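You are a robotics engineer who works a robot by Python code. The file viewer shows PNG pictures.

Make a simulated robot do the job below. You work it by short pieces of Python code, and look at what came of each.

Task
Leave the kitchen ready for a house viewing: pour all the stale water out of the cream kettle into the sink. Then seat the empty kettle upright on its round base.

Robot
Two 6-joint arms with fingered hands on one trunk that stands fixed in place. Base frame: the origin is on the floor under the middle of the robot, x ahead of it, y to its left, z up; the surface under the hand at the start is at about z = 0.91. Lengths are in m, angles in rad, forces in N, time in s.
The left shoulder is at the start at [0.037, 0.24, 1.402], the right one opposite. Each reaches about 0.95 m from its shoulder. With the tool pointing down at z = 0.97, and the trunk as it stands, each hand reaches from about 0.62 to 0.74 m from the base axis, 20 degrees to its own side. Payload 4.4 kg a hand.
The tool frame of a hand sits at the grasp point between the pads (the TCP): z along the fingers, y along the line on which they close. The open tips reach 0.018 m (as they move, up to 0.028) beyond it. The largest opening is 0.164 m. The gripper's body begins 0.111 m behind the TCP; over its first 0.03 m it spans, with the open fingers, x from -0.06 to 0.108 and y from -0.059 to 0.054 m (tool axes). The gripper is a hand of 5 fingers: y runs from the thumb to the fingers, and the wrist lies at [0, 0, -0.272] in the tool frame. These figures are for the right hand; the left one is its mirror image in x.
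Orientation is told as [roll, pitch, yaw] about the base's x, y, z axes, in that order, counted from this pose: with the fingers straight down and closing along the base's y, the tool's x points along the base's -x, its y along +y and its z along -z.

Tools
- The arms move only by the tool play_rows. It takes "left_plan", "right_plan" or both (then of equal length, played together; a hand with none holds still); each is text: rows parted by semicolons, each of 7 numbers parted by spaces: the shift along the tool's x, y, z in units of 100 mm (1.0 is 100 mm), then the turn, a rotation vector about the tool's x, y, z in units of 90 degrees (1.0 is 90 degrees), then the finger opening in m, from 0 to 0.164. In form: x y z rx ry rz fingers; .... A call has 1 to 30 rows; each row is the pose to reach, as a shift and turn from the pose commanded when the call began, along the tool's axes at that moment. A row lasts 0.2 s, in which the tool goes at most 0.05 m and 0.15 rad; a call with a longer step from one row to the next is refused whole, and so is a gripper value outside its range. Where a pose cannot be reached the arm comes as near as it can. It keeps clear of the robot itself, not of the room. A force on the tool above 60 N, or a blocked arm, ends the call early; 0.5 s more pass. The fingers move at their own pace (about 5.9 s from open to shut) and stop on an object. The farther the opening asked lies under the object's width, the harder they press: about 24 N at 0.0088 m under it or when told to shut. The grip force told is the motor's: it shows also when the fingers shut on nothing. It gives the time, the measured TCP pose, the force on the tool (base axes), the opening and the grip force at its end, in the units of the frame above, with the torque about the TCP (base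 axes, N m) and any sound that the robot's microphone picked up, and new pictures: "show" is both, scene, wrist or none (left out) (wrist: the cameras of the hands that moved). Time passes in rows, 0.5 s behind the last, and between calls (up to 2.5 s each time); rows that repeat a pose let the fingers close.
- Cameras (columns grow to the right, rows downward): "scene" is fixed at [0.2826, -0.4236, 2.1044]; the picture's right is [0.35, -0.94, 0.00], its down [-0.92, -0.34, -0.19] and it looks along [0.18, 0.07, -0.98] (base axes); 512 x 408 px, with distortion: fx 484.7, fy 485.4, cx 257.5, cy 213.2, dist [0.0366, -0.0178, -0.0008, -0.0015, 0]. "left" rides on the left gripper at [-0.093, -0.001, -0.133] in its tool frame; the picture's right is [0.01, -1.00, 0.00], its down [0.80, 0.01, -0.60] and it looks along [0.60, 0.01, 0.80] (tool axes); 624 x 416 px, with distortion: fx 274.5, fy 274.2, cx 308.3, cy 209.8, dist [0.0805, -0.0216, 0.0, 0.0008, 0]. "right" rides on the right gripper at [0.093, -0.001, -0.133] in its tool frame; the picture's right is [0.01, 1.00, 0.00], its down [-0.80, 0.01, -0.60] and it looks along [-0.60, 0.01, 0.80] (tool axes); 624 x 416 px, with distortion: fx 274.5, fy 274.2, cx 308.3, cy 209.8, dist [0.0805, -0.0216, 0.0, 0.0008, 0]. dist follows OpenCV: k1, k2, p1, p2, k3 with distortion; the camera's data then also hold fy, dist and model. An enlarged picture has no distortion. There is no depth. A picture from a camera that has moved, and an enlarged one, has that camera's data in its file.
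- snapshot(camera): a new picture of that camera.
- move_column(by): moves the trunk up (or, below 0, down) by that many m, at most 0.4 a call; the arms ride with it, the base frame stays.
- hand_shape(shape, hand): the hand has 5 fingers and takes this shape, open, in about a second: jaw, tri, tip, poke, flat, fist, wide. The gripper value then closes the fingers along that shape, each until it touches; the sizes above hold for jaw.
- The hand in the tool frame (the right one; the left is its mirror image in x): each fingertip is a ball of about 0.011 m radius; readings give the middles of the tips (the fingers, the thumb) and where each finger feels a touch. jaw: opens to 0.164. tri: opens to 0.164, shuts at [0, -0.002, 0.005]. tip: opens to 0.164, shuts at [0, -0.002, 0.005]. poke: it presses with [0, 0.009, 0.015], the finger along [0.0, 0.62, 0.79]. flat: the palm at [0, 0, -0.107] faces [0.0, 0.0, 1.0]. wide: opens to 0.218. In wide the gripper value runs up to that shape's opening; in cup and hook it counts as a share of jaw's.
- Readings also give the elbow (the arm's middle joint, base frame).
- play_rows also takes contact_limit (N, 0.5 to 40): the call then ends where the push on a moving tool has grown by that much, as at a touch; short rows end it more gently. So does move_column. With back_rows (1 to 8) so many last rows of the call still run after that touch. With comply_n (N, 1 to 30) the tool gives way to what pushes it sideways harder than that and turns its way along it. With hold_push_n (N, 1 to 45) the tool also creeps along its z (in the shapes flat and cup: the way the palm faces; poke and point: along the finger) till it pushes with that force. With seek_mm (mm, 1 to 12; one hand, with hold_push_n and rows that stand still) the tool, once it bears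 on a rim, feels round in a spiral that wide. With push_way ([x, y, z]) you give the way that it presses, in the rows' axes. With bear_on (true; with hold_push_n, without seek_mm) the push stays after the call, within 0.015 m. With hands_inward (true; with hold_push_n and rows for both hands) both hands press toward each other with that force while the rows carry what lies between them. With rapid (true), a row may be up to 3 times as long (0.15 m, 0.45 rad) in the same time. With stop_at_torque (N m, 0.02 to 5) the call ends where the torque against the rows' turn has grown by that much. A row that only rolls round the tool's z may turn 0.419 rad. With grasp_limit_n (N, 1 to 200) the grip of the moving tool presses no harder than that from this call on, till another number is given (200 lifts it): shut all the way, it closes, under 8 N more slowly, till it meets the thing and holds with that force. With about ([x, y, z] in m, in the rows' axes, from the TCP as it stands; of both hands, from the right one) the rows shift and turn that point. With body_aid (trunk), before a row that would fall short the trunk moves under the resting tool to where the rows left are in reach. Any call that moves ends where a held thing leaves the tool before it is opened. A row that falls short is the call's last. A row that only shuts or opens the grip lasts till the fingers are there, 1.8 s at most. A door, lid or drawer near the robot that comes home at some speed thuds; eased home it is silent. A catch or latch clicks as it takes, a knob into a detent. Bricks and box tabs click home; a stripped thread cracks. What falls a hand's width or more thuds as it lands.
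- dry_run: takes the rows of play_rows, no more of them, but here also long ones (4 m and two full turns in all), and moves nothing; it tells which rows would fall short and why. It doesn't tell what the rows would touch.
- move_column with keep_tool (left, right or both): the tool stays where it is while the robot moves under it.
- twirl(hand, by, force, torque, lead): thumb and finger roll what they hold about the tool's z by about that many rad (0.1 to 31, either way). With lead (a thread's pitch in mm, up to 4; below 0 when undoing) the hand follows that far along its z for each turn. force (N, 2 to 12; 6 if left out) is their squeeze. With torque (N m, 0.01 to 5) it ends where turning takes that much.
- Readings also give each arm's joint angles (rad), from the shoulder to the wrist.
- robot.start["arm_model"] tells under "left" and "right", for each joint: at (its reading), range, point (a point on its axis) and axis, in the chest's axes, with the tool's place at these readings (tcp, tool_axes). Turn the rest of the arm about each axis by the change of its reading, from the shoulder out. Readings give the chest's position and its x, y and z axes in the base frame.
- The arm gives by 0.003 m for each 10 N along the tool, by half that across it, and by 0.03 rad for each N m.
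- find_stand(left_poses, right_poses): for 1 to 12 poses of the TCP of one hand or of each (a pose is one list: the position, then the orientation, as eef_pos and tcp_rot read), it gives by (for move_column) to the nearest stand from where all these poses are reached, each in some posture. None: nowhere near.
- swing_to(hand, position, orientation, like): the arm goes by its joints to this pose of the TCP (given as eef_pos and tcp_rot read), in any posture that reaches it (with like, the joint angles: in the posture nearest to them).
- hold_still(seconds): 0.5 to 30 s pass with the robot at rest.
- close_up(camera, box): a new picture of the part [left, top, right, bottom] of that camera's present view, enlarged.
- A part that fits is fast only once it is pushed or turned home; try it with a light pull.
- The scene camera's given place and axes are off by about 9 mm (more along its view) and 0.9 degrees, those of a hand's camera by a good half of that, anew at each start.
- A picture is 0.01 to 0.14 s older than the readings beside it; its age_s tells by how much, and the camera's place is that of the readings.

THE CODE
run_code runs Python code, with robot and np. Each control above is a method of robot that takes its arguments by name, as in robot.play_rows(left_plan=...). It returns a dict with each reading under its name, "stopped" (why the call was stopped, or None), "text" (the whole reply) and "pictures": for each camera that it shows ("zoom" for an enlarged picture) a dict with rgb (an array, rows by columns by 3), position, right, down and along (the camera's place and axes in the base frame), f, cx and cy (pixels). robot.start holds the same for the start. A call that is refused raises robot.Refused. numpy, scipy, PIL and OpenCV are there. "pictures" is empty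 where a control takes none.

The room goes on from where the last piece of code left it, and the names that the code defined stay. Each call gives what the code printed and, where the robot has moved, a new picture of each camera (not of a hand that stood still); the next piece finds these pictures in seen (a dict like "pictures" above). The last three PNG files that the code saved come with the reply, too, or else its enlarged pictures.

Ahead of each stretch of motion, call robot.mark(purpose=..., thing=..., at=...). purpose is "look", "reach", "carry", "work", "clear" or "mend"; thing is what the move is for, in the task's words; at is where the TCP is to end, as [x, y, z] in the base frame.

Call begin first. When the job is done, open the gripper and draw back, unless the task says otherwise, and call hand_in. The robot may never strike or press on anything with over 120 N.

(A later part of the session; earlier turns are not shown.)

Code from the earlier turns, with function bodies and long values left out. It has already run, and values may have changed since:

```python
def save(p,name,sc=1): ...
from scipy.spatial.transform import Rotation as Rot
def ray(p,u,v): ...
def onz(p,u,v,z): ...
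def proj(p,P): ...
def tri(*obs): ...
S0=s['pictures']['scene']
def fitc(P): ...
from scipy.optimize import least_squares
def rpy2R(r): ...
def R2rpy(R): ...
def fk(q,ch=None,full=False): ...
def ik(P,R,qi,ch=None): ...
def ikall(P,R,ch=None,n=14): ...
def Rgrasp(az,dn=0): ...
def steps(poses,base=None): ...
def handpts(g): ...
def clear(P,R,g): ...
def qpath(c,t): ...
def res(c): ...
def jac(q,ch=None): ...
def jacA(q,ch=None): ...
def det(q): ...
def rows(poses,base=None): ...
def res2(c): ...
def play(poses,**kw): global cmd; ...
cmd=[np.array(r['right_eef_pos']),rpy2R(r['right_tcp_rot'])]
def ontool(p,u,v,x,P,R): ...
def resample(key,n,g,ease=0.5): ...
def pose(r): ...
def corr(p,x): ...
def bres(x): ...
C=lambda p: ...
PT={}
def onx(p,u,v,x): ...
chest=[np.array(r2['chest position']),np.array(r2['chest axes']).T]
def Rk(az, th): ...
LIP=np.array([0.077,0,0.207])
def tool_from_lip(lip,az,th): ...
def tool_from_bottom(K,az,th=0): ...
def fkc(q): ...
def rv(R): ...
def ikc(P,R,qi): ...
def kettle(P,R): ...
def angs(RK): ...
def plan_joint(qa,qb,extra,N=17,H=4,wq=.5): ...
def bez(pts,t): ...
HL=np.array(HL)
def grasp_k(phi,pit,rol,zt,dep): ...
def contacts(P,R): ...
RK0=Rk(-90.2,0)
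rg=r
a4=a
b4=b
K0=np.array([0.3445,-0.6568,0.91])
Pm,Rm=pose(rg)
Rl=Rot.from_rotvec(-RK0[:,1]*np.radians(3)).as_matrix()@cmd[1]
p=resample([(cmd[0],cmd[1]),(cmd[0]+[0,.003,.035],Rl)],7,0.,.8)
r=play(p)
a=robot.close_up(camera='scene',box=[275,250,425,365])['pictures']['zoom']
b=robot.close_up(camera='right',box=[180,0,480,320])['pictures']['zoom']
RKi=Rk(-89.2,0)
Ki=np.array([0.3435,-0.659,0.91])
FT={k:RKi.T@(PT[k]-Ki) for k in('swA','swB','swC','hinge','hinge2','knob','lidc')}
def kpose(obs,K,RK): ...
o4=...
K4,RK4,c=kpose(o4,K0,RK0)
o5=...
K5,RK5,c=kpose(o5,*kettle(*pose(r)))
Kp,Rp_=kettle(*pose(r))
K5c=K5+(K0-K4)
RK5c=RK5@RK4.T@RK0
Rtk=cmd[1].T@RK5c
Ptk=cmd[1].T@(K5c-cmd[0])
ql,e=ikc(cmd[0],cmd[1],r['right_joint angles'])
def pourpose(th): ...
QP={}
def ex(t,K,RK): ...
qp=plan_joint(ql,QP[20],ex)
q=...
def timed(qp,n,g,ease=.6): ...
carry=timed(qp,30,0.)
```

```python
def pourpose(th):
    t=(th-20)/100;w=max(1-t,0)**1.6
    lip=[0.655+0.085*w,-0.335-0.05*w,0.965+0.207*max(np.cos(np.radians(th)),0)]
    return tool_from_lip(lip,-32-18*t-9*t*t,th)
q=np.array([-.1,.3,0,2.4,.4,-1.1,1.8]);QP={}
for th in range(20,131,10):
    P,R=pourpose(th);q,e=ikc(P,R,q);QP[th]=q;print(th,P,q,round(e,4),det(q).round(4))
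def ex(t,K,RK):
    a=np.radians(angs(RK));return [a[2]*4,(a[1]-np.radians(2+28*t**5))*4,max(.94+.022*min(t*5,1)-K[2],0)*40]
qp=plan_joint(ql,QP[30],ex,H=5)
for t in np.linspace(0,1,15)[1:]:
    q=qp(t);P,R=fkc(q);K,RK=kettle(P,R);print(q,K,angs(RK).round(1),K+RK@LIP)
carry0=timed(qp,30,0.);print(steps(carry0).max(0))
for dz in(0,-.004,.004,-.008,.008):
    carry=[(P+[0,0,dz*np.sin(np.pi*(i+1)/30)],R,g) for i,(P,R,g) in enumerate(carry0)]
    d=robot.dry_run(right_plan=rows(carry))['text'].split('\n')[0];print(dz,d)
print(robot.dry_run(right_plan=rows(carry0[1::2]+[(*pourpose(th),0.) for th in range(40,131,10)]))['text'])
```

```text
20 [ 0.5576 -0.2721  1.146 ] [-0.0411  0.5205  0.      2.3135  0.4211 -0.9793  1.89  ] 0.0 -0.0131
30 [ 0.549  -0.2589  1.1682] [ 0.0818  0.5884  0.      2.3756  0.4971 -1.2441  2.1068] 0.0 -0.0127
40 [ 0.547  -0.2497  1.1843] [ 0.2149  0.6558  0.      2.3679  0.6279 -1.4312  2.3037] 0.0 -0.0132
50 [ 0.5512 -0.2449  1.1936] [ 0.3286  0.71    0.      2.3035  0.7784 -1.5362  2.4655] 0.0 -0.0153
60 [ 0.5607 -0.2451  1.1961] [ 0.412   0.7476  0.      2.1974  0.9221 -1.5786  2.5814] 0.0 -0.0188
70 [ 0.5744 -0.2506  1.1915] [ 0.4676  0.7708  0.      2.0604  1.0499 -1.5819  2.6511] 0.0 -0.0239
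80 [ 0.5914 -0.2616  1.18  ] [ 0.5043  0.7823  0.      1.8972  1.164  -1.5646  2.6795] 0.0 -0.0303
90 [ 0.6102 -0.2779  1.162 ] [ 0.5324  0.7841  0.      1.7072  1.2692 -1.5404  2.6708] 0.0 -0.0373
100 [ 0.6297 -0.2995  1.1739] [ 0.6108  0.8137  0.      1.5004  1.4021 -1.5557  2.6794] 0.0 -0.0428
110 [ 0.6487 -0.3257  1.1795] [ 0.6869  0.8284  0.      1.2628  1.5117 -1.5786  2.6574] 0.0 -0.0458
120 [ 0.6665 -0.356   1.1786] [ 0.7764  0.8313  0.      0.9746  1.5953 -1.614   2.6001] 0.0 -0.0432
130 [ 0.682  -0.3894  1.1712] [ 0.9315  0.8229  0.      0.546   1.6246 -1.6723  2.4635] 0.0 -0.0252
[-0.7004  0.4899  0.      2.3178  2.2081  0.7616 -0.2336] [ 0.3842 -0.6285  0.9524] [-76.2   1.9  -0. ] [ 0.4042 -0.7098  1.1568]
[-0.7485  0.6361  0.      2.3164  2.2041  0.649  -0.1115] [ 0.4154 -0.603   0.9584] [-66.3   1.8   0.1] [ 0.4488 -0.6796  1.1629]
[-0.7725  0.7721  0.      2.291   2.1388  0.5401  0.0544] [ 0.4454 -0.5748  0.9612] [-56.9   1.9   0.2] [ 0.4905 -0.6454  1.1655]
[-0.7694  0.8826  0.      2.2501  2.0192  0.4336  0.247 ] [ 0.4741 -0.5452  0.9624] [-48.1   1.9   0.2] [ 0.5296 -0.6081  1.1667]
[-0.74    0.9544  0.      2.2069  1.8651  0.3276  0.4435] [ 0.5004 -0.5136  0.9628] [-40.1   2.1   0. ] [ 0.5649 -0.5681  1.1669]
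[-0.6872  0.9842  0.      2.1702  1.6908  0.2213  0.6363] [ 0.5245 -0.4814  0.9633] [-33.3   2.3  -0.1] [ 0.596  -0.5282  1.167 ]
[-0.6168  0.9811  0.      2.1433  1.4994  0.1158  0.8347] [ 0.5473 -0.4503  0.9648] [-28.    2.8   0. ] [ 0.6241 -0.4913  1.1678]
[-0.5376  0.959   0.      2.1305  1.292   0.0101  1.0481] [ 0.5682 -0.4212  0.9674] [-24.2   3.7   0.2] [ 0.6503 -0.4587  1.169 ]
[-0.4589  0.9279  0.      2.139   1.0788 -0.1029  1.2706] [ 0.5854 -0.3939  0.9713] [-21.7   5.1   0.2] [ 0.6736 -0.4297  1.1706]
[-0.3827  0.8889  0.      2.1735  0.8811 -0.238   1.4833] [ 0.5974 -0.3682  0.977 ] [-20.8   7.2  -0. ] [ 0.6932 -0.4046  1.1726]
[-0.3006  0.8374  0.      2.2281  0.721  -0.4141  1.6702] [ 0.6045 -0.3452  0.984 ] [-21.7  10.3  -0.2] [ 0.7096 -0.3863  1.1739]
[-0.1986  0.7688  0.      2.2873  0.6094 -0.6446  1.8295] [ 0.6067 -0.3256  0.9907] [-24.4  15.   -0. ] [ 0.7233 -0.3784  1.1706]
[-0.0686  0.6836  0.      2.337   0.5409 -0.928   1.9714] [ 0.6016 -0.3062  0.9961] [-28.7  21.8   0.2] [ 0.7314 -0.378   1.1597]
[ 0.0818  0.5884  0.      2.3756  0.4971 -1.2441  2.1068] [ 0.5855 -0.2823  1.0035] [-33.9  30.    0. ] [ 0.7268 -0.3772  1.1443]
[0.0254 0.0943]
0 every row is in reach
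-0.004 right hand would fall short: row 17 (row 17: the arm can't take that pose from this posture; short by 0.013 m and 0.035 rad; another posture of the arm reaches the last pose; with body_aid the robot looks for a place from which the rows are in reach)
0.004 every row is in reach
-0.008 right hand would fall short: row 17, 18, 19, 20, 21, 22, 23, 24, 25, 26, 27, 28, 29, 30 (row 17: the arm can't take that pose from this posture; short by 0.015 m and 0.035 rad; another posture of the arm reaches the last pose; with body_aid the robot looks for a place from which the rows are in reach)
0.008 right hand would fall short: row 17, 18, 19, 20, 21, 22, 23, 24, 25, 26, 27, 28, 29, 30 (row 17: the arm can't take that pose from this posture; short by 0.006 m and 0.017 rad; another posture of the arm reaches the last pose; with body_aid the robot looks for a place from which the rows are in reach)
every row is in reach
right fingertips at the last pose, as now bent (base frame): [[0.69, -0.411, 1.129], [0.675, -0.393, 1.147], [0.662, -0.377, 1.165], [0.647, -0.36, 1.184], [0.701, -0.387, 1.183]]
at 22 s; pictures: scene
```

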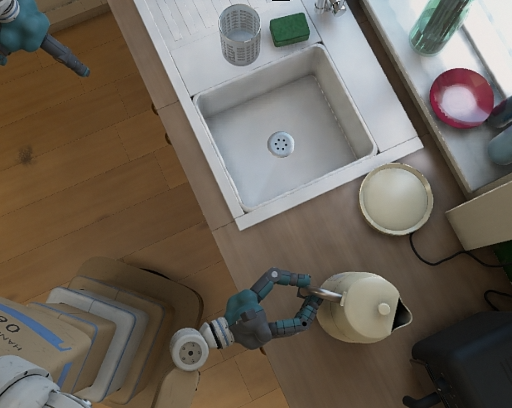

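```python
tA=0.72
c1=timed(lambda t:qp(t*tA),24,0.,.75)
ok=[]
for dz in(.002,0,.004):
    cc=[(P+[0,0,dz*min((i+1)/8,1)],R,g) for i,(P,R,g) in enumerate(c1)]
    d=robot.dry_run(right_plan=rows(cc))['text'].split('\n')[0];print(dz,d)
    if 'every row' in d: ok.append(cc)
if ok:
    robot.mark(purpose='carry',thing='cream kettle',at=[float(x) for x in ok[0][-1][0]])
    r=play(ok[0])
    K,RK=kettle(*pose(r));print(K,angs(RK))
    def kzoom(r,h=75):
        K,RK=kettle(*pose(r));u,v=proj(C(S0),K+RK@[-.03,0,.12])[0]
        return robot.close_up(camera='scene',box=[int(u-h),int(v-h*.8),int(u+h),int(v+h*.8)])['pictures']['zoom']
    a=kzoom(r);save(a,'a.png',2)
    b=robot.close_up(camera='right',box=[180,0,480,320])['pictures']['zoom'];save(b,'b.png',2)
```

```text
0.002 every row is in reach
0 every row is in reach
0.004 every row is in reach
time_s: 25.8
right_eef_pos: [0.4109, -0.4329, 1.0964]
right_tcp_rot: [0.867, 1.247, -2.139]
right_ft_force: [-11.4, -8.2, 9.8]
right_wrist_torque: [-0.99, 0.84, -0.53]
right_finger_gap: 0.0001
right_grip_force: 24.6
right_shape: jaw
right_fingertips: [[0.0432, 0.007, 0.0057], [0.0145, 0.0064, 0.005], [-0.0142, 0.0058, 0.0046], [-0.0429, 0.0062, 0.0048], [0.0005, -0.0123, 0.0008]]
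right_touch: [[0.0473, -0.0023, 0.0011], -, -, [-0.0493, 0.0057, 0.015], [0.0023, -0.0094, -0.0111]]
right_joint angles: [-0.787, 1.18, 0.0, 2.227, 1.857, 0.365, 0.445]
right_elbow: [-0.1345, -0.5532, 1.3109]
right joints allow a turn about the tool's z of: [2.443, -3.491]
trunk travel left (down, up): [-0.647, 0.095]
chest position: [0.0046, -0.0029, 1.3932]
chest axes: [[1.0, 0.0012, -0.0047], [-0.0012, 1.0, 0.0022], [0.0047, -0.0022, 1.0]]
stops so far: 1, the hardest at 64 N
stopped in row 16 (right hand): the force on the tool passed its limit at 64 N (the readings are from after the stop); the commanded pose is now the measured one
stopped stopped in row 16 (right hand): the force on the tool passed its limit at 64 N (the readings are from after the stop); the commanded pose is now the measured one cmd [ 0.4109 -0.4329  1.0964] rot err [0. 0. 0.]
[ 0.5029 -0.5147  0.9787] [-33.0391  -0.8623  -9.1931]
at 26 s; hardest force stop 64 N; pictures: scene, right, a.png, b.png
```

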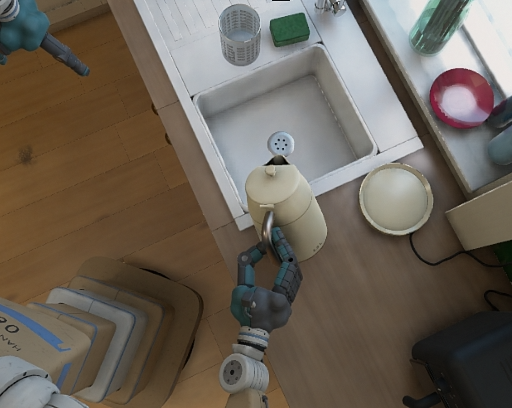

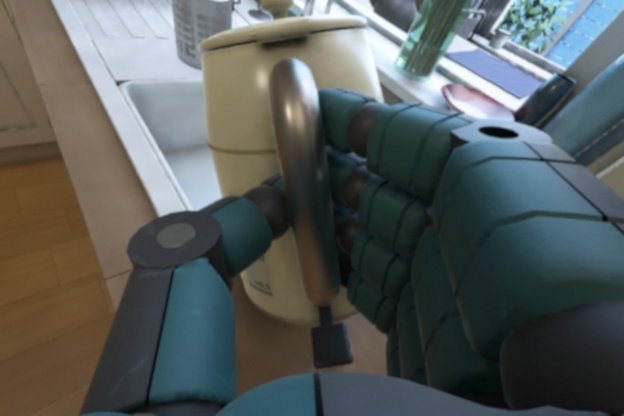

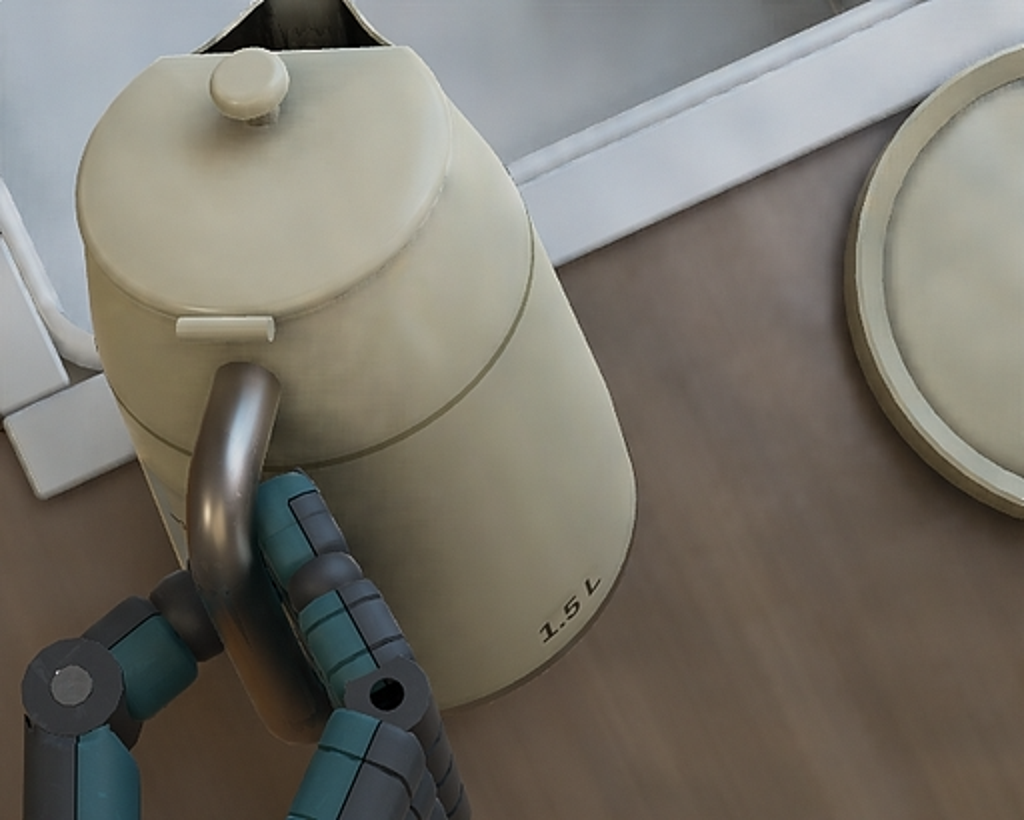

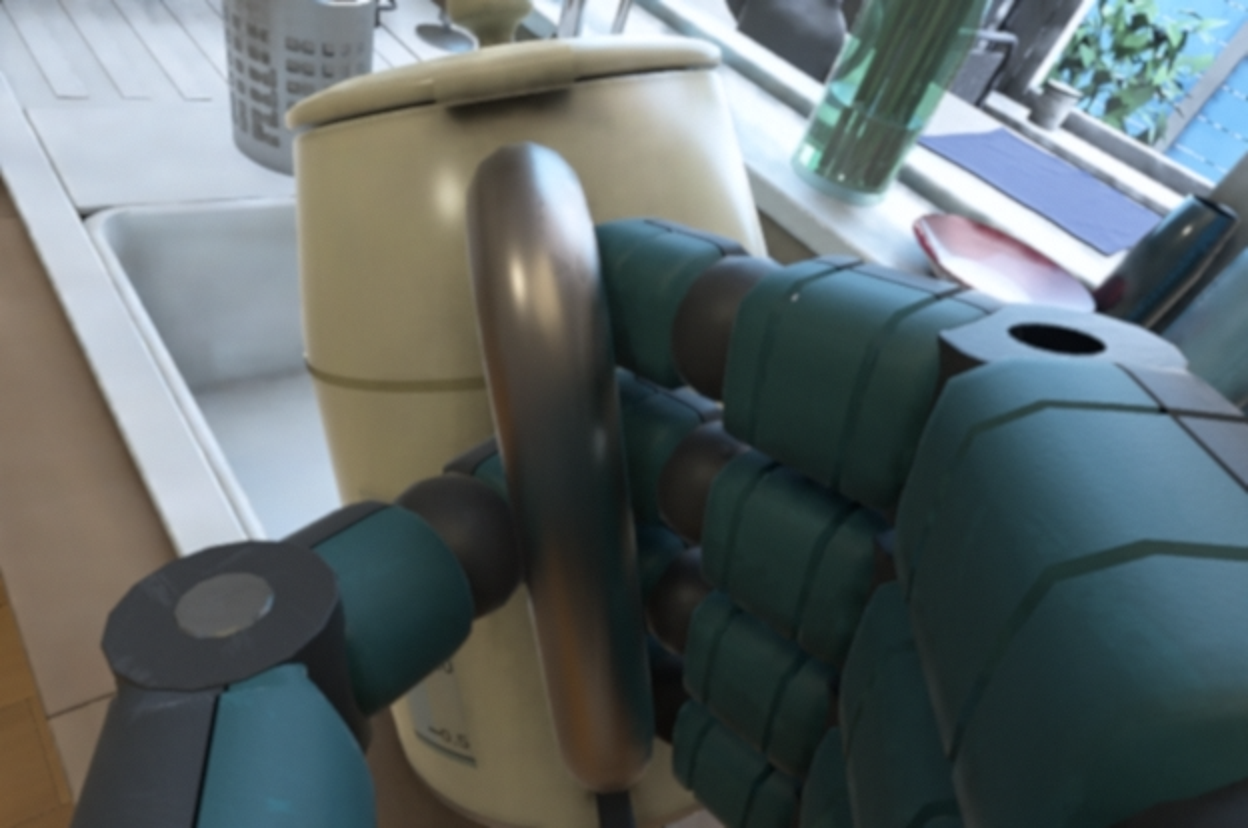

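```python
r6=r;a6=a;b6=b;R6=seen['right']
w=robot.close_up(camera='right',box=[220,230,400,380])['pictures']['zoom'];save(w,'a.png',2)
v=robot.close_up(camera='scene',box=[190,100,440,360])['pictures']['zoom'];save(v,'b.png',2)
o6=[('hinge2',a,179,328),('hinge',a,271,328),('knob',a,248,83),('lidc',a,161,58),('swA',R6,2*352,2*361),('swB',R6,2*316,2*366),('swC',R6,2*345,2*324)]
K6,RK6,c=kpose(o6,np.array([.5,-.47,.94]),Rk(10,25));print(K6,angs(RK6),c,'up',RK6[:,2])
ring=np.array([[.079*np.cos(t),.079*np.sin(t),0] for t in np.linspace(0,2*np.pi,72)])
W=K6+ring@RK6.T;print('lowest',W[W[:,2].argmin()],'lip',K6+RK6@LIP)
P6,Rr6=pose(r6);print('kettle axes in tool',Rr6.T@RK6)
print('handle in tool',(K6+HL@RK6.T-P6)@Rr6)
for i in(12,13,14,15): print(ok[0][i][0],np.degrees(rv(Rr6@ok[0][i][1].T)))
print(Rr6)
```

```text
[ 0.4591 -0.4692  0.9492] [  7.6438  23.4078 -21.793 ] 3.024428453448365 up [0.3162 0.417  0.8521]
lowest [ 0.4999 -0.4156  0.9079] lip [ 0.5946 -0.3735  1.095 ]
kettle axes in tool [[-0.1882 -0.1276  0.9738]
 [-0.0709 -0.9872 -0.1431]
 [ 0.9796 -0.096   0.1767]]
handle in tool [[ 0.05   -0.0155  0.0472]
 [ 0.0588 -0.0133  0.0123]
 [ 0.0592 -0.0127  0.0058]
 [ 0.0579 -0.0119 -0.0006]
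 [ 0.055  -0.0109 -0.0063]
 [ 0.0507 -0.0099 -0.0111]
 [ 0.0453 -0.0089 -0.0146]
 [ 0.0391 -0.0079 -0.0166]
 [-0.0297  0.0024 -0.0313]
 [-0.0362  0.0033 -0.0317]
 [-0.0425  0.004  -0.0303]
 [-0.0483  0.0044 -0.0273]
 [-0.0531  0.0046 -0.0229]
 [-0.0567  0.0046 -0.0175]
 [-0.0587  0.0042 -0.0113]
 [-0.0665  0.0031  0.0108]]
[ 0.4144 -0.4362  1.0901] [-9.2007  3.0012  5.7297]
[ 0.4265 -0.4208  1.0909] [-9.3722  2.3941  0.8841]
[ 0.4395 -0.4053  1.0924] [-9.6448  1.8162 -3.1719]
[ 0.4526 -0.3907  1.0947] [-10.0021   1.2173  -6.2821]
[[ 0.1712  0.1565  0.9727]
 [ 0.2682 -0.9574  0.1068]
 [ 0.948   0.2426 -0.2059]]
at 26 s; pictures: a.png, b.png
```

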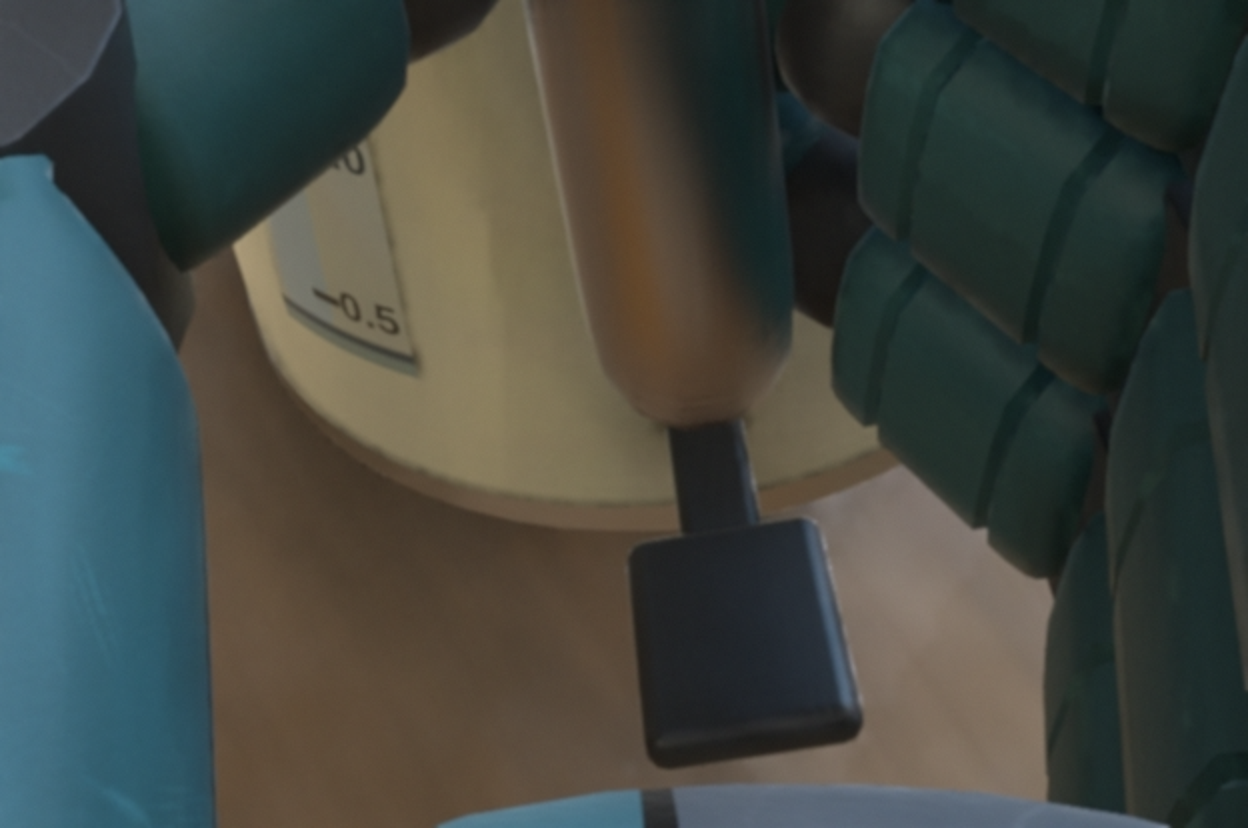

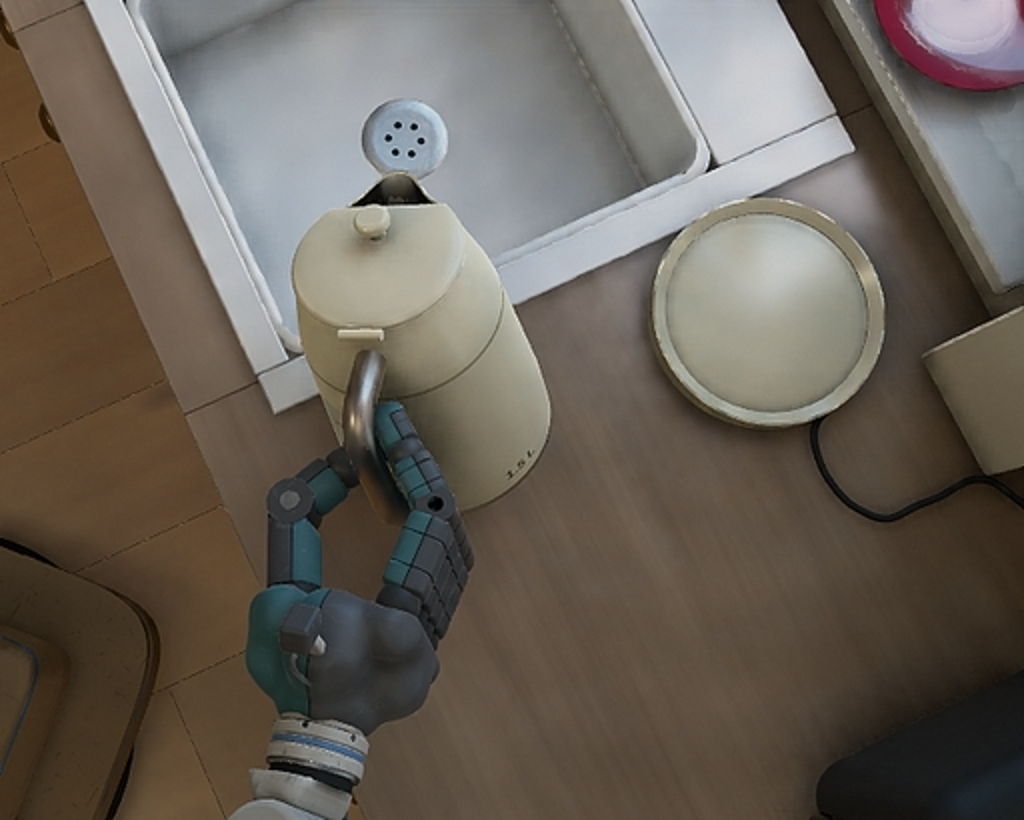

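```python
Rtk=Rr6.T@RK6;Ptk=Rr6.T@(K6+[0,0,.002]-P6)
for az in(-30,-10,10,30,50,70,90):
    q=np.array([0.5,.8,0,1.5,1.2,-1.5,1.5]);print('az',az)
    for th in(120,105,90,70,50,30):
        P,R=tool_from_lip([0.63,-0.35,0.965+0.207*max(np.cos(np.radians(th)),0)],az,th);q,e=ikc(P,R,q);print('  ',th,P,q,round(e,4),det(q).round(4))
```

```text
az -30
   120 [ 0.641  -0.3606  1.1575] [ 1.4319  0.5029  0.      0.1764  0.3477 -1.9887  2.0334] 0.0142 -0.0
   105 [ 0.5974 -0.3355  1.1548] [ 1.3467  0.4462  0.      0.3912  0.2925 -2.0071  2.1288] 0.0679 -0.0157
   90 [ 0.5559 -0.3115  1.1391] [ 0.5637  0.5961  0.      1.8109  0.6352 -2.0071  2.5134] 0.0917 -0.0327
   70 [ 0.5087 -0.2843  1.1709] [ 0.4499 -0.2636  0.      2.2311 -0.8287 -2.0071  1.825 ] 0.0492 -0.015
   50 [ 0.4759 -0.2653  1.1778] [ 0.338  -0.4014  0.      2.4167 -0.8894 -1.7837  1.7021] 0.0244 -0.0095
   30 [ 0.4614 -0.257   1.1591] [-0.0503 -0.4014  0.      2.5001 -0.5981 -1.2116  1.7286] 0.0833 -0.0072
az -10
   120 [ 0.644  -0.3562  1.1575] [ 1.4482  0.4508  0.      0.1764  0.2273 -1.9812  1.7077] 0.013 -0.0
   105 [ 0.5944 -0.3475  1.1548] [ 1.3203  0.4524  0.      0.4393  0.2624 -2.0071  1.7732] 0.0733 -0.019
   90 [ 0.5472 -0.3392  1.1391] [ 0.5274  0.7107  0.      1.8789  0.7736 -2.0071  2.2349] 0.0638 -0.029
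   70 [ 0.4935 -0.3297  1.1709] [ 0.3788  0.787   0.      2.3325  0.696  -2.0071  2.4441] 0.03 -0.0125
   50 [ 0.4562 -0.3231  1.1778] [ 0.2547  0.3459  0.      2.5133  0.0086 -1.9876  2.0676] 0.0364 -0.0087
   30 [ 0.4398 -0.3202  1.1591] [-0.3708 -0.2533  0.      2.5133 -0.2157 -0.8457  1.6186] 0.0405 -0.0062
az 10
   120 [ 0.6453 -0.3511  1.1575] [ 1.461   0.4009  0.      0.1764  0.1179 -1.957   1.3863] 0.0035 -0.0
   105 [ 0.5957 -0.3598  1.1548] [ 1.2612  0.4655  0.      0.549   0.2562 -2.0071  1.4261] 0.0759 -0.026
   90 [ 0.5485 -0.3681  1.1391] [ 0.5432  0.7662  0.      1.8424  0.8363 -2.0071  1.8904] 0.0347 -0.0296
   70 [ 0.4948 -0.3776  1.1709] [ 0.2774  1.1457  0.      2.2482  1.0372 -1.6325  2.2298] 0.0 -0.0127
   50 [ 0.4575 -0.3842  1.1778] [-0.3069  1.7928  0.      2.4855  0.5222 -0.8035  3.002 ] 0.0181 -0.0009
   30 [ 0.4411 -0.3871  1.1591] [-0.5678  1.2517  0.      2.4938 -0.2128 -0.6732  3.002 ] 0.0184 -0.0038
az 30
   120 [ 0.6447 -0.3458  1.1575] [ 1.3861  0.3583  0.      0.3564  0.0356 -2.0071  1.0753] 0.0113 -0.0134
   105 [ 0.6011 -0.371   1.1548] [ 1.1435  0.4905  0.      0.7654  0.2944 -2.0071  1.1003] 0.0737 -0.0372
   90 [ 0.5596 -0.3949  1.1391] [ 0.5934  0.7931  0.      1.7314  0.8756 -2.0071  1.4992] 0.0109 -0.0329
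   70 [ 0.5124 -0.4222  1.1709] [ 0.1566  1.4105  0.      2.0096  1.4058 -1.2394  1.6961] 0.0 -0.013
   50 [ 0.4796 -0.4411  1.1778] [-0.4638  1.9296  0.      1.9992  2.2203 -0.1656  1.0863] 0.043 0.0
   30 [ 0.4652 -0.4495  1.1591] [-0.8755  1.9293  0.      1.9829  1.3611  0.6326  1.8039] 0.0177 -0.0
az 50
   120 [ 0.6424 -0.341   1.1575] [ 1.3267  0.326   0.      0.4926 -0.0296 -2.0071  0.7551] 0.0305 -0.0228
   105 [ 0.61   -0.3796  1.1548] [ 0.9496  0.5466  0.      1.1188  0.4159 -2.0071  0.8245] 0.0634 -0.046
   90 [ 0.5792 -0.4163  1.1391] [ 0.6609  0.8076  0.      1.5645  0.9088 -1.9882  1.0707] 0.0 -0.0377
   70 [ 0.5442 -0.458   1.1709] [ 0.3221  1.2675  0.      1.6616  1.5562 -1.4208  1.065 ] 0.0 -0.0255
   50 [ 0.5198 -0.4871  1.1778] [-0.1136  1.5641  0.      1.6028  2.3065 -0.8852  0.5559] 0.0 -0.0121
   30 [ 0.5091 -0.4998  1.1591] [-0.2036  1.3865  0.      1.4552  2.7192 -0.9154  0.0779] 0.0 -0.0196
az 70
   120 [ 0.6386 -0.3373  1.1575] [ 1.2126  0.3082  0.      0.7266 -0.0636 -2.0071  0.4276] 0.0488 -0.0361
   105 [ 0.6214 -0.3846  1.1548] [ 0.9045  0.5732  0.      1.2167  0.4668 -2.0071  0.5075] 0.0483 -0.0461
   90 [ 0.605  -0.4296  1.1391] [ 0.7523  0.7958  0.      1.3529  0.9074 -1.9659  0.6155] 0.0 -0.0423
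   70 [ 0.5863 -0.4809  1.1709] [ 0.6408  1.0599  0.      1.2036  1.4455 -1.7386  0.5043] 0.0 -0.0385
   50 [ 0.5734 -0.5165  1.1778] [ 0.5854  1.1287  0.      0.9069  1.8243 -1.6742  0.2422] 0.0 -0.033
   30 [ 0.5677 -0.5322  1.1591] [ 0.7863  1.0355  0.      0.2626  1.917  -1.8557 -0.1468] 0.0 -0.0053
az 90
   120 [ 0.6337 -0.3352  1.1575] [ 0.9934  0.3098  0.      1.1472 -0.0515 -2.0071  0.0951] 0.0568 -0.0476
   105 [ 0.6337 -0.3855  1.1548] [ 0.9056  0.5819  0.      1.234   0.4946 -2.0071  0.1748] 0.0331 -0.046
   90 [ 0.6337 -0.4334  1.1391] [ 0.8899  0.7491  0.      1.0891  0.8371 -1.9595  0.1462] 0.0 -0.0436
   70 [ 0.6337 -0.4879  1.1709] [ 1.1816  0.8784  0.      0.3361  0.999  -1.8702 -0.2442] 0.0 -0.0107
   50 [ 0.6337 -0.5258  1.1778] [ 1.1365  0.9696  0.      0.1753  1.2961 -1.893  -0.3228] 0.0514 -0.0
   30 [ 0.6337 -0.5425  1.1591] [ 0.9657  0.983   0.      0.1753  1.6801 -1.9275 -0.2744] 0.0961 -0.0
at 26 s; pictures: none, as the robot has not moved
```

```python
K6c=K6+[0,0,.002];piv=np.array([0.4999,-0.4156,0.91]);up=RK6[:,2]
ax=np.cross(up,[0,0,1]);ang=np.arcsin(np.linalg.norm(ax));ax/=np.linalg.norm(ax);hd=np.array([up[0],up[1],0]);hd/=np.linalg.norm(hd)
down=[];n=12
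for i in range(1,n+1):
    u=i/n;t=u-.8*np.sin(2*np.pi*u)/(2*np.pi);D=Rot.from_rotvec(ax*ang*t).as_matrix()
    sh=-hd*.004*min(u*4,1)+[0,0,.002*np.sin(np.pi*min(u*1.0,1))]
    down.append((piv+sh+D@(P6-piv),D@Rot.from_rotvec(RK6[:,1]*np.radians(7)*t**2).as_matrix()@Rr6,0.))
K7=piv+sh+D@(K6c-piv);RK7=D@RK6;print(K7,angs(RK7),down[-1][0],down[-1][1])
q=np.array(r6['right_joint angles'])
for P,R,g in down[1::2]: q,e=ikc(P,R,q);print(q,round(e,4))
pk,rk=grasp_k(-73,0,1.5,.129,.005);print(contacts(pk,rk))
Pg3=K7+RK7@pk;Rg3=RK7@rk
orb=resample([down[-1][:2],(Pg3,Rg3)],6,0.04,0)
for P,R,g in orb: q,e=ikc(P,R,q);print('orb',q,round(e,4),fk(q,full=True)[2][3])
Rtk=Rg3.T@RK7;Ptk=Rg3.T@(K7-Pg3)
def pourpose(th):
    t=th/120
    lip=[0.66,-0.35,0.965+0.207*max(np.cos(np.radians(th)),0)]
    return tool_from_lip(lip,40+30*t,th)
tp=[]
for th in (20,40,60,80,100,120,130):
    P,R=pourpose(th);q,e=ikc(P,R,q);print(th,P,q,round(e,4),det(q).round(4));tp.append((P,R,0.))
Pb,Rb=tool_from_bottom([0.643,-0.676,0.925],23);print('base',Pb,ikc(Pb,Rb,[0,.6,0,1.4,1.6,.5,.4]))
print(robot.dry_run(right_plan=rows(down[1::2]+orb+tp+tp[::-2][1:]+[(Pb,Rb,0.)]))['text'])
```

```text
[ 0.4497 -0.4817  0.9099] [12.2113  0.      0.    ] [ 0.3556 -0.5059  1.0335] [[-0.0396  0.123   0.9916]
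 [-0.1391 -0.9834  0.1164]
 [ 0.9895 -0.1334  0.056 ]]
[-0.8048  1.1732  0.      2.1989  1.6869  0.3744  0.6293] 0.0
[-0.8177  1.1163  0.      2.1203  1.3163  0.4026  1.0218] 0.0
[-0.8043  1.007   0.      1.9874  0.8876  0.4873  1.4904] 0.0
[-0.7723  0.9107  0.      1.8522  0.6331  0.5954  1.7997] 0.0
[-0.7471  0.8599  0.      1.769   0.5277  0.6609  1.9428] 0.0
[-0.7365  0.842   0.      1.7384  0.4938  0.6831  1.9887] 0.0
[(np.float64(0.0186), array([-0.18, -0.98, -0.05])), (np.float64(0.021), array([-0.06, -1.  , -0.06])), (np.float64(0.0225), array([-0.06, -1.  , -0.08])), (np.float64(0.0235), array([ 0.09, -0.99, -0.08])), (np.float64(0.0241), array([0.05, 1.  , 0.09]))]
orb [-0.7781  0.7396  0.      1.8818  0.8101  0.5573  1.5889] 0.0 [-0.2007 -0.4565  1.206 ]
orb [-0.7822  0.5929  0.      1.9944  1.1593  0.5028  1.115 ] 0.0 [-0.2149 -0.4139  1.1799]
orb [-0.7553  0.4115  0.      2.0723  1.4427  0.522   0.6678] 0.0 [-0.2161 -0.3585  1.1465]
orb [-0.7032  0.2174  0.      2.1119  1.5795  0.596   0.3413] 0.0 [-0.2012 -0.2968  1.1143]
orb [-0.6287  0.0422  0.      2.1119  1.5861  0.7105  0.1442] 0.0 [-0.1717 -0.2406  1.0896]
orb [-0.5314 -0.0826  0.      2.0744  1.531   0.8707  0.0357] 0.0 [-0.1335 -0.2021  1.0726]
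20 [ 0.5044 -0.4988  1.1549] [-0.2736  0.6342  0.      2.2529  2.5904  0.906  -0.7631] 0.0 0.0138
40 [ 0.5253 -0.5031  1.1928] [-0.1846  0.8744  0.      2.2987  2.8623  1.0757 -1.0906] 0.0028 0.0125
60 [ 0.5598 -0.4848  1.2033] [-0.0149  0.6615  0.      2.252   2.8623  1.1609 -1.6896] 0.0213 0.016
80 [ 0.6    -0.4443  1.185 ] [ 0.1313  0.4707  0.      2.165   2.8623  1.2159 -2.2401] 0.0062 0.0205
100 [ 0.6379 -0.386   1.1762] [ 0.2445  0.2036  0.      2.0631  2.6927  1.1885 -2.7469] 0.0 0.0245
120 [ 0.6667 -0.3176  1.1778] [ 0.3181 -0.0849  0.      1.8651  2.3195  0.9913 -3.002 ] 0.0297 0.0275
130 [ 0.6763 -0.2825  1.1689] [ 0.3183 -0.219   0.      1.7278  2.0332  0.8496 -3.002 ] 0.0442 0.027
base [ 0.5273 -0.7199  1.054 ] (array([-0.0628,  0.6885,  0.    ,  1.4876,  2.1394,  0.8091,  0.2055]), np.float64(6.068366346752439e-16))
right hand would fall short: row 14, 15, 16, 17, 18, 19, 20, 21, 22 (row 14: joint 4 at its end (1 is at the shoulder); short by 0.006 m and 0.035 rad; another posture of the arm reaches the last pose; with body_aid the robot looks for a place from which the rows are in reach)
right fingertips at the last pose, as now bent (base frame): [[0.533, -0.723, 1.08], [0.534, -0.721, 1.051], [0.535, -0.718, 1.024], [0.537, -0.716, 0.995], [0.546, -0.705, 1.039]]
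at 26 s; pictures: scene
```

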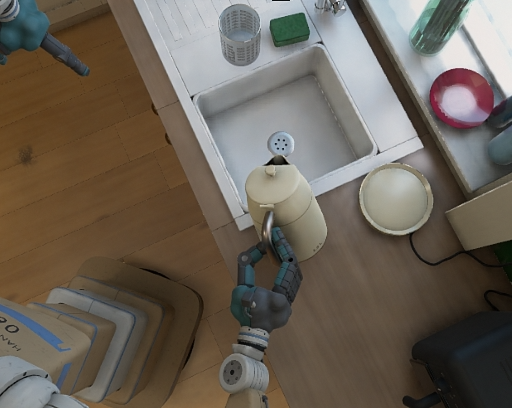

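```python
pk,rk=grasp_k(-73,0,-1.5,.129,.005);print(contacts(pk,rk))
Pg3=K7+RK7@pk;Rg3=RK7@rk;Rtk=Rg3.T@RK7;Ptk=Rg3.T@(K7-Pg3)
c0=chest[0].copy()
for dz in(0,.09):
  chest[0]=c0+[0,0,dz]
  for lipxy in([0.66,-0.38],[0.72,-0.42]):
    for az in(10,25,40):
        q=np.array([-.2,.2,0,2.1,2.2,.9,-.5]);print('dz',dz,lipxy,'az',az)
        for th in(30,60,90,110,125):
            P,R=tool_from_lip(lipxy+[0.965+0.207*max(np.cos(np.radians(th)),0)],az,th);q,e=ikc(P,R,q);print('  ',th,q.round(2),round(e,4))
chest[0]=c0
```

```text
[(np.float64(0.0206), array([-0.18, -0.98, -0.05])), (np.float64(0.0217), array([ 0.  , -1.  , -0.06])), (np.float64(0.0218), array([ 0.  , -1.  , -0.08])), (np.float64(0.0214), array([ 0.14, -0.99, -0.08])), (np.float64(0.024), array([0.  , 1.  , 0.09]))]
dz 0 [0.66, -0.38] az 10
   30 [-0.   -0.4   0.    2.19  1.64  1.09 -1.28] 0.003
   60 [ 0.3  -0.25  0.    2.05  1.71  1.48 -1.87] 0.0
   90 [ 0.59 -0.08  0.    1.53  1.79  1.73 -2.08] 0.0
   110 [ 0.9   0.    0.    1.01  1.9   1.83 -2.19] 0.0
   125 [ 1.31  0.04  0.    0.18  2.07  1.72 -2.02] 0.0113
dz 0 [0.66, -0.38] az 25
   30 [-0.1   0.05  0.    2.34  2.21  1.16 -1.38] 0.0
   60 [ 0.18  0.01  0.    2.24  2.15  1.43 -2.  ] 0.0
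   90 [ 0.42 -0.06  0.    1.79  1.95  1.5  -2.28] 0.0
   110 [ 0.68 -0.05  0.    1.4   1.89  1.61 -2.44] 0.0
   125 [ 0.9  -0.03  0.    0.96  1.89  1.64 -2.46] 0.0
dz 0 [0.66, -0.38] az 40
   30 [-0.22  0.68  0.    2.32  2.66  1.14 -1.02] 0.0
   60 [ 0.07  0.48  0.    2.3   2.68  1.43 -1.83] 0.0
   90 [ 0.29  0.06  0.    1.98  2.26  1.35 -2.43] 0.0
   110 [ 0.51 -0.05  0.    1.69  2.04  1.39 -2.66] 0.0
   125 [ 0.66 -0.09  0.    1.38  1.9   1.41 -2.73] 0.0
dz 0 [0.72, -0.42] az 10
   30 [ 0.17 -0.08  0.    2.04  1.86  1.32 -1.24] 0.0
   60 [ 0.44  0.01  0.    1.87  1.92  1.61 -1.78] 0.0
   90 [ 0.73  0.06  0.    1.28  1.96  1.71 -1.97] 0.0
   110 [ 1.15  0.11  0.    0.51  2.06  1.69 -1.96] 0.0
   125 [ 1.31  0.11  0.    0.18  2.09  1.58 -2.05] 0.0491
dz 0 [0.72, -0.42] az 25
   30 [ 0.04  0.3   0.    2.16  2.35  1.27 -1.22] 0.0
   60 [ 0.3   0.25  0.    2.05  2.32  1.5  -1.85] 0.0
   90 [ 0.55  0.11  0.    1.58  2.11  1.51 -2.17] 0.0
   110 [ 0.83  0.09  0.    1.12  2.03  1.55 -2.31] 0.0
   125 [ 1.19  0.08  0.    0.39  2.02  1.49 -2.19] 0.0
dz 0 [0.72, -0.42] az 40
   30 [-0.08  0.77  0.    2.11  2.74  1.07 -0.98] 0.0
   60 [ 0.18  0.61  0.    2.09  2.78  1.35 -1.74] 0.0
   90 [ 0.42  0.23  0.    1.76  2.4   1.34 -2.32] 0.0
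   110 [ 0.64  0.11  0.    1.46  2.18  1.37 -2.55] 0.0
   125 [ 0.81  0.05  0.    1.11  2.03  1.36 -2.61] 0.0
dz 0.09 [0.66, -0.38] az 10
   30 [-0.12 -0.37  0.    2.01  1.55  1.03 -0.97] 0.0
   60 [ 0.16 -0.26  0.    1.91  1.69  1.37 -1.62] 0.0
   90 [ 0.51 -0.1   0.    1.37  1.8   1.65 -1.86] 0.0
   110 [ 0.87 -0.02  0.    0.79  1.93  1.75 -1.95] 0.0
   125 [ 1.19  0.01  0.    0.18  2.06  1.64 -1.91] 0.0312
dz 0.09 [0.66, -0.38] az 25
   30 [-0.22 -0.02  0.    2.14  2.04  0.94 -1.11] 0.0
   60 [ 0.02 -0.06  0.    2.09  2.07  1.21 -1.78] 0.0
   90 [ 0.32 -0.09  0.    1.64  1.9   1.37 -2.06] 0.0
   110 [ 0.61 -0.07  0.    1.24  1.86  1.52 -2.23] 0.0
   125 [ 0.9  -0.04  0.    0.7   1.89  1.57 -2.2 ] 0.0
dz 0.09 [0.66, -0.38] az 40
   30 [-0.28  0.45  0.    2.12  2.44  0.85 -0.98] 0.0
   60 [-0.06  0.31  0.    2.15  2.51  1.14 -1.76] 0.0
   90 [ 0.18  0.01  0.    1.82  2.16  1.16 -2.24] 0.0
   110 [ 0.41 -0.07  0.    1.54  1.96  1.26 -2.45] 0.0
   125 [ 0.6  -0.1   0.    1.21  1.84  1.32 -2.5 ] 0.0
dz 0.09 [0.72, -0.42] az 10
   30 [ 0.07 -0.1   0.    1.86  1.77  1.21 -0.97] 0.0
   60 [ 0.32 -0.03  0.    1.73  1.88  1.48 -1.56] 0.0
   90 [ 0.67  0.04  0.    1.1   1.95  1.62 -1.75] 0.0
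   110 [ 1.18  0.08  0.    0.18  2.08  1.55 -1.68] 0.012
   125 [ 1.2   0.08  0.    0.18  2.08  1.5  -1.95] 0.0677
dz 0.09 [0.72, -0.42] az 25
   30 [-0.05  0.2   0.    1.98  2.17  1.05 -1.03] 0.0
   60 [ 0.17  0.16  0.    1.91  2.22  1.3  -1.67] 0.0
   90 [ 0.47  0.07  0.    1.42  2.04  1.38 -1.97] 0.0
   110 [ 0.79  0.06  0.    0.92  1.99  1.46 -2.1 ] 0.0
   125 [ 1.17  0.06  0.    0.18  1.99  1.38 -1.97] 0.0177
dz 0.09 [0.72, -0.42] az 40
   30 [-0.13  0.56  0.    1.93  2.51  0.83 -0.92] 0.0
   60 [ 0.07  0.45  0.    1.95  2.61  1.12 -1.67] 0.0
   90 [ 0.33  0.17  0.    1.61  2.28  1.16 -2.14] 0.0
   110 [ 0.56  0.07  0.    1.3   2.08  1.24 -2.35] 0.0
   125 [ 0.78  0.03  0.    0.89  1.94  1.27 -2.37] 0.0
at 26 s; pictures: none, as the robot has not moved
```

```python
robot.mark(purpose='mend',thing='cream kettle',at=[float(x) for x in down[-1][0]])
print(steps(down).max(0))
r=play(down,contact_limit=22)
def szoom(Pw,h=75):
    u,v=proj(C(S0),Pw)[0]
    return robot.close_up(camera='scene',box=[int(u-h),int(v-h*.8),int(u+h),int(v+h*.8)])['pictures']['zoom']
a=szoom([.41,-.49,1.03]);save(a,'a.png',2)
b=robot.close_up(camera='right',box=[150,0,480,390])['pictures']['zoom'];save(b,'b.png',2)
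```

```text
[0.0161 0.07  ]
time_s: 31.1
right_eef_pos: [0.3654, -0.4927, 1.0396]
right_tcp_rot: [-2.111, 1.434, 1.169]
right_ft_force: [-2.5, -2.5, 2.1]
right_wrist_torque: [-0.38, 0.44, -0.31]
right_finger_gap: 0.0
right_grip_force: 23.6
right_shape: jaw
right_fingertips: [[0.0432, 0.007, 0.0057], [0.0145, 0.0064, 0.005], [-0.0142, 0.0058, 0.0046], [-0.0429, 0.0062, 0.0048], [0.0003, -0.0116, 0.0007]]
right_touch: [[0.049, -0.0022, 0.0056], -, -, [-0.05, 0.0071, 0.0114], [0.0015, -0.0055, -0.005]]
right_joint angles: [-0.717, 0.831, 0.0, 1.763, 0.475, 0.66, 1.974]
right_elbow: [-0.1706, -0.4854, 1.2132]
right joints allow a turn about the tool's z of: [0.873, -4.887]
trunk travel left (down, up): [-0.646, 0.095]
chest position: [0.0052, -0.0026, 1.3937]
chest axes: [[1.0, 0.0002, -0.0055], [-0.0001, 1.0, 0.0024], [0.0055, -0.0024, 1.0]]
stops so far: 1, the hardest at 64 N
stopped in row 12 (right hand): the force on the tool changed by as much as was asked; the commanded pose now lies on the row's line, as far along as the tool got
stopped stopped in row 12 (right hand): the force on the tool changed by as much as was asked; the commanded pose now lies on the row's line, as far along as the tool got cmd [ 0.3654 -0.4927  1.0396] rot err [0. 0. 0.]
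at 31 s; pictures: scene, right, a.png, b.png
```

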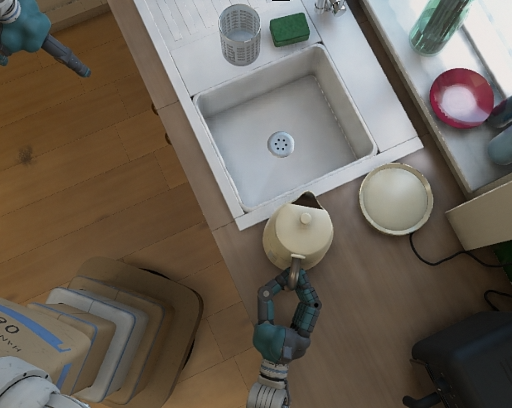

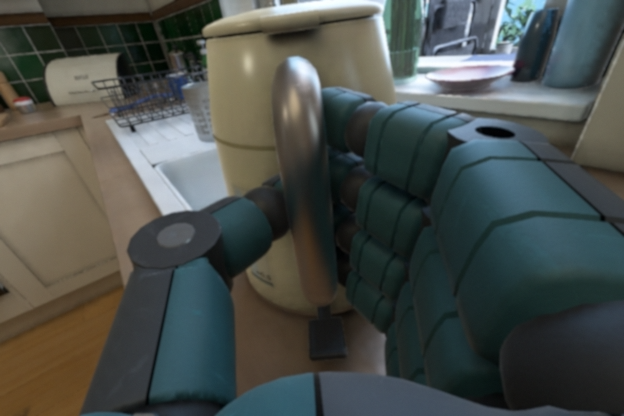

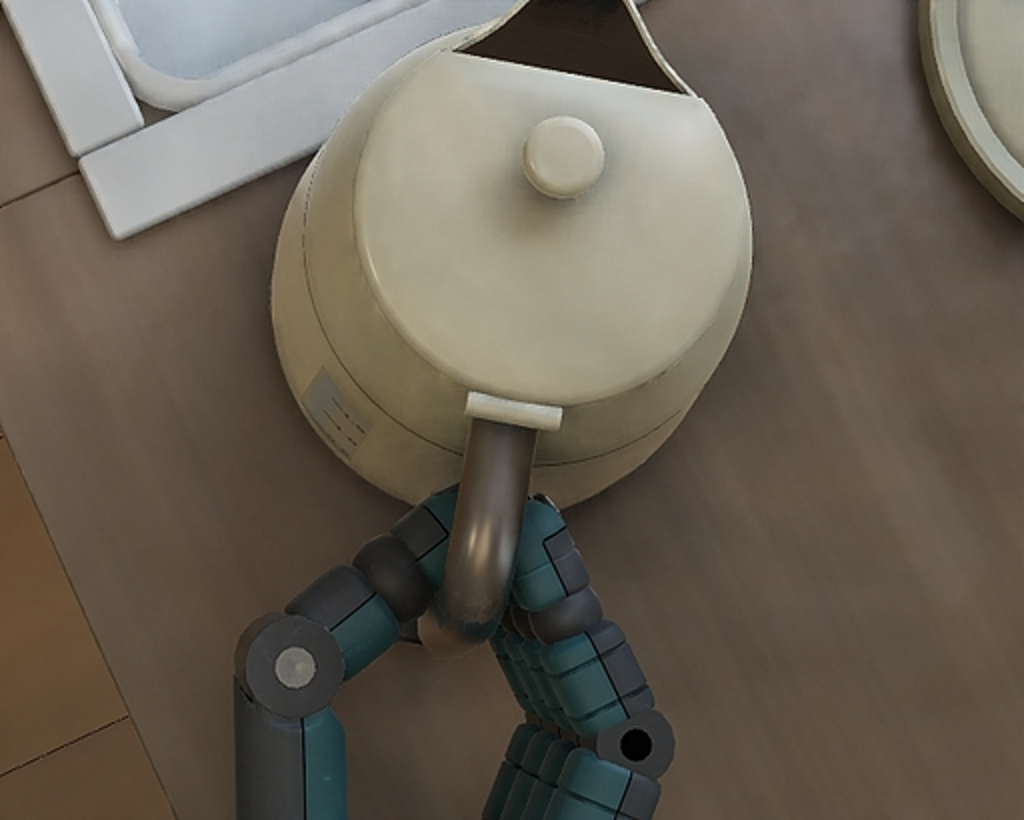

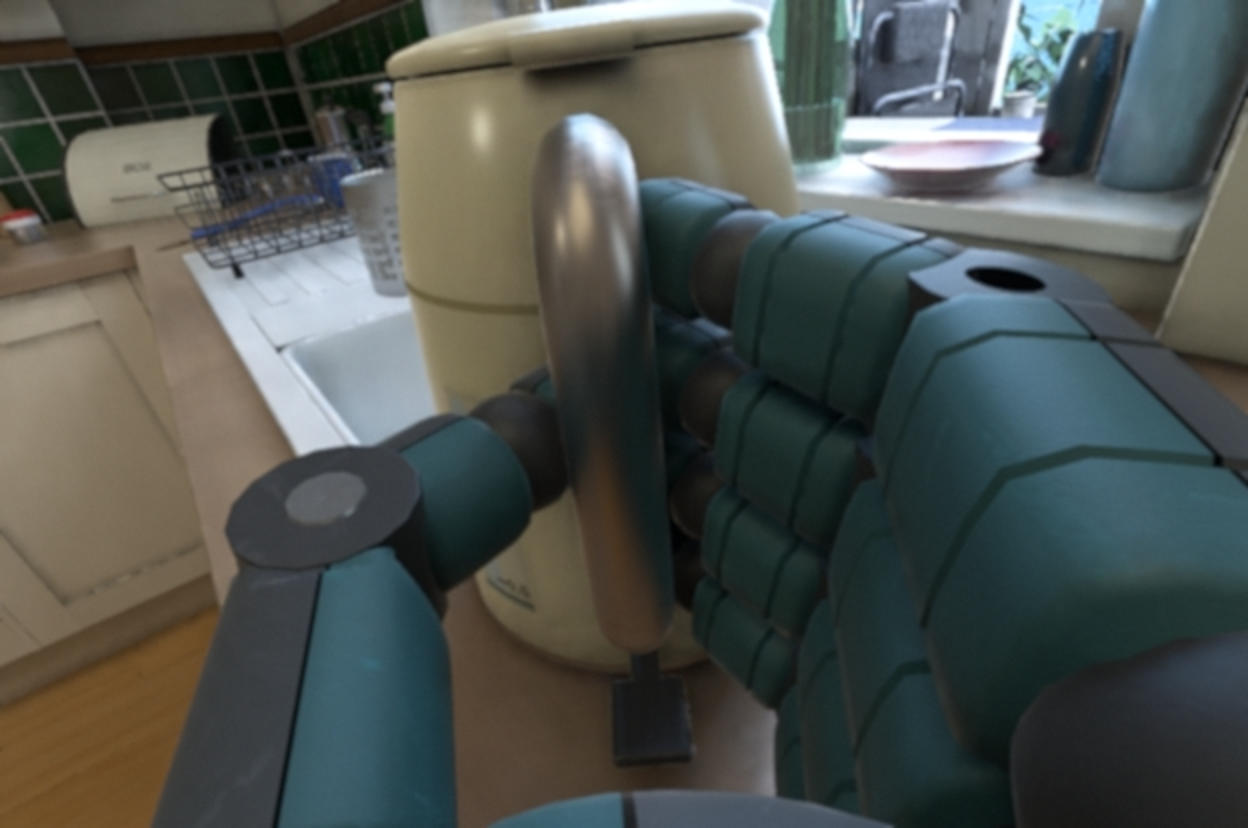

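```python
r7=r;a7=a;b7=b
o7=[('hinge2',a,469,404),('hinge',a,560,419),('knob',a,564,155),('lidc',a,446,50),('swA',b,692,757),('swB',b,615,762),('swC',b,683,676)]
K7m,RK7m,c=kpose(o7,K7,RK7);print(K7m,angs(RK7m),c)
W=K7m+ring@RK7m.T;print('lowest',W[W[:,2].argmin()],'highest',W[W[:,2].argmax()])
e1=(PT['far']-PT['near'])[:2];e1/=np.linalg.norm(e1);nrm=np.array([-e1[1],e1[0]]);print('gap to frame',-(K7m[:2]-PT['near'][:2])@nrm-.079)
P7,Rr7=pose(r7);print(P7-down[-1][0],np.degrees(rv(Rr7@down[-1][1].T)))
print('handle in tool',((K7m+HL@RK7m.T-P7)@Rr7)[[1,7,8,14]])
```

```text
[ 0.4557 -0.4748  0.9148] [9.1142 1.3061 0.0717] 1.8306517730589513
lowest [ 0.5345 -0.4692  0.913 ] highest [ 0.3773 -0.4838  0.9166]
gap to frame 0.0005225869639273323
[0.0098 0.0132 0.0061] [-0.8333 -0.9228  0.938 ]
handle in tool [[ 0.0629 -0.0106  0.0047]
 [ 0.0406 -0.0074 -0.0225]
 [-0.0295  0.0009 -0.0313]
 [-0.0566  0.0034 -0.0087]]
at 31 s; pictures: none, as the robot has not moved
```

```python
K7=np.array([0.4557,-0.4748,0.91]);RK7=Rk(9.1,0)
def gp(K,RK,*g):
    pk,rk=grasp_k(*g);return K+RK@pk,RK@rk
Pg3,Rg3=gp(K7,RK7,-73,0,-1.5,.129,.005)
robot.mark(purpose='mend',thing='cream kettle',at=[float(x) for x in Pg3])
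p=[(cmd[0],cmd[1],.046)]+resample([(cmd[0],cmd[1]),gp(K7,RK7,-14,0,1,.129,-.006),gp(K7,RK7,-35,0,-1.5,.129,.003)],10,.046,.6)
print(steps(p).max(0))
r=play(p)
a=szoom([.43,-.48,1.03]);save(a,'a.png',2)
b=robot.close_up(camera='right',box=[130,0,430,330])['pictures']['zoom'];save(b,'b.png',2)
```

```text
[0.0076 0.1152]
time_s: 36.4
right_eef_pos: [0.3319, -0.4943, 1.039]
right_tcp_rot: [0.833, 1.565, -2.764]
right_ft_force: [-0.2, -0.5, 0.2]
right_wrist_torque: [-0.05, 0.0, 0.01]
right_finger_gap: 0.0458
right_grip_force: 0.0
right_shape: jaw
right_fingertips: [[0.0426, 0.0348, 0.0077], [0.0139, 0.0344, 0.0073], [-0.0136, 0.0337, 0.0067], [-0.0425, 0.0336, 0.0071], [-0.0001, -0.0368, 0.0029]]
right_joint angles: [-0.789, 0.398, 0.0, 2.105, 1.436, 0.497, 0.571]
right_elbow: [-0.2217, -0.3551, 1.1497]
right joints allow a turn about the tool's z of: [2.443, -3.491]
trunk travel left (down, up): [-0.646, 0.096]
chest position: [0.0045, -0.0026, 1.3922]
chest axes: [[1.0, 0.0, -0.0059], [0.0, 1.0, 0.0009], [0.0059, -0.0009, 1.0]]
stops so far: 1, the hardest at 64 N
stopped None cmd [ 0.3323 -0.4928  1.039 ] rot err [ 0.0214 -0.0061 -0.0034]
at 36 s; pictures: scene, right, a.png, b.png
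```

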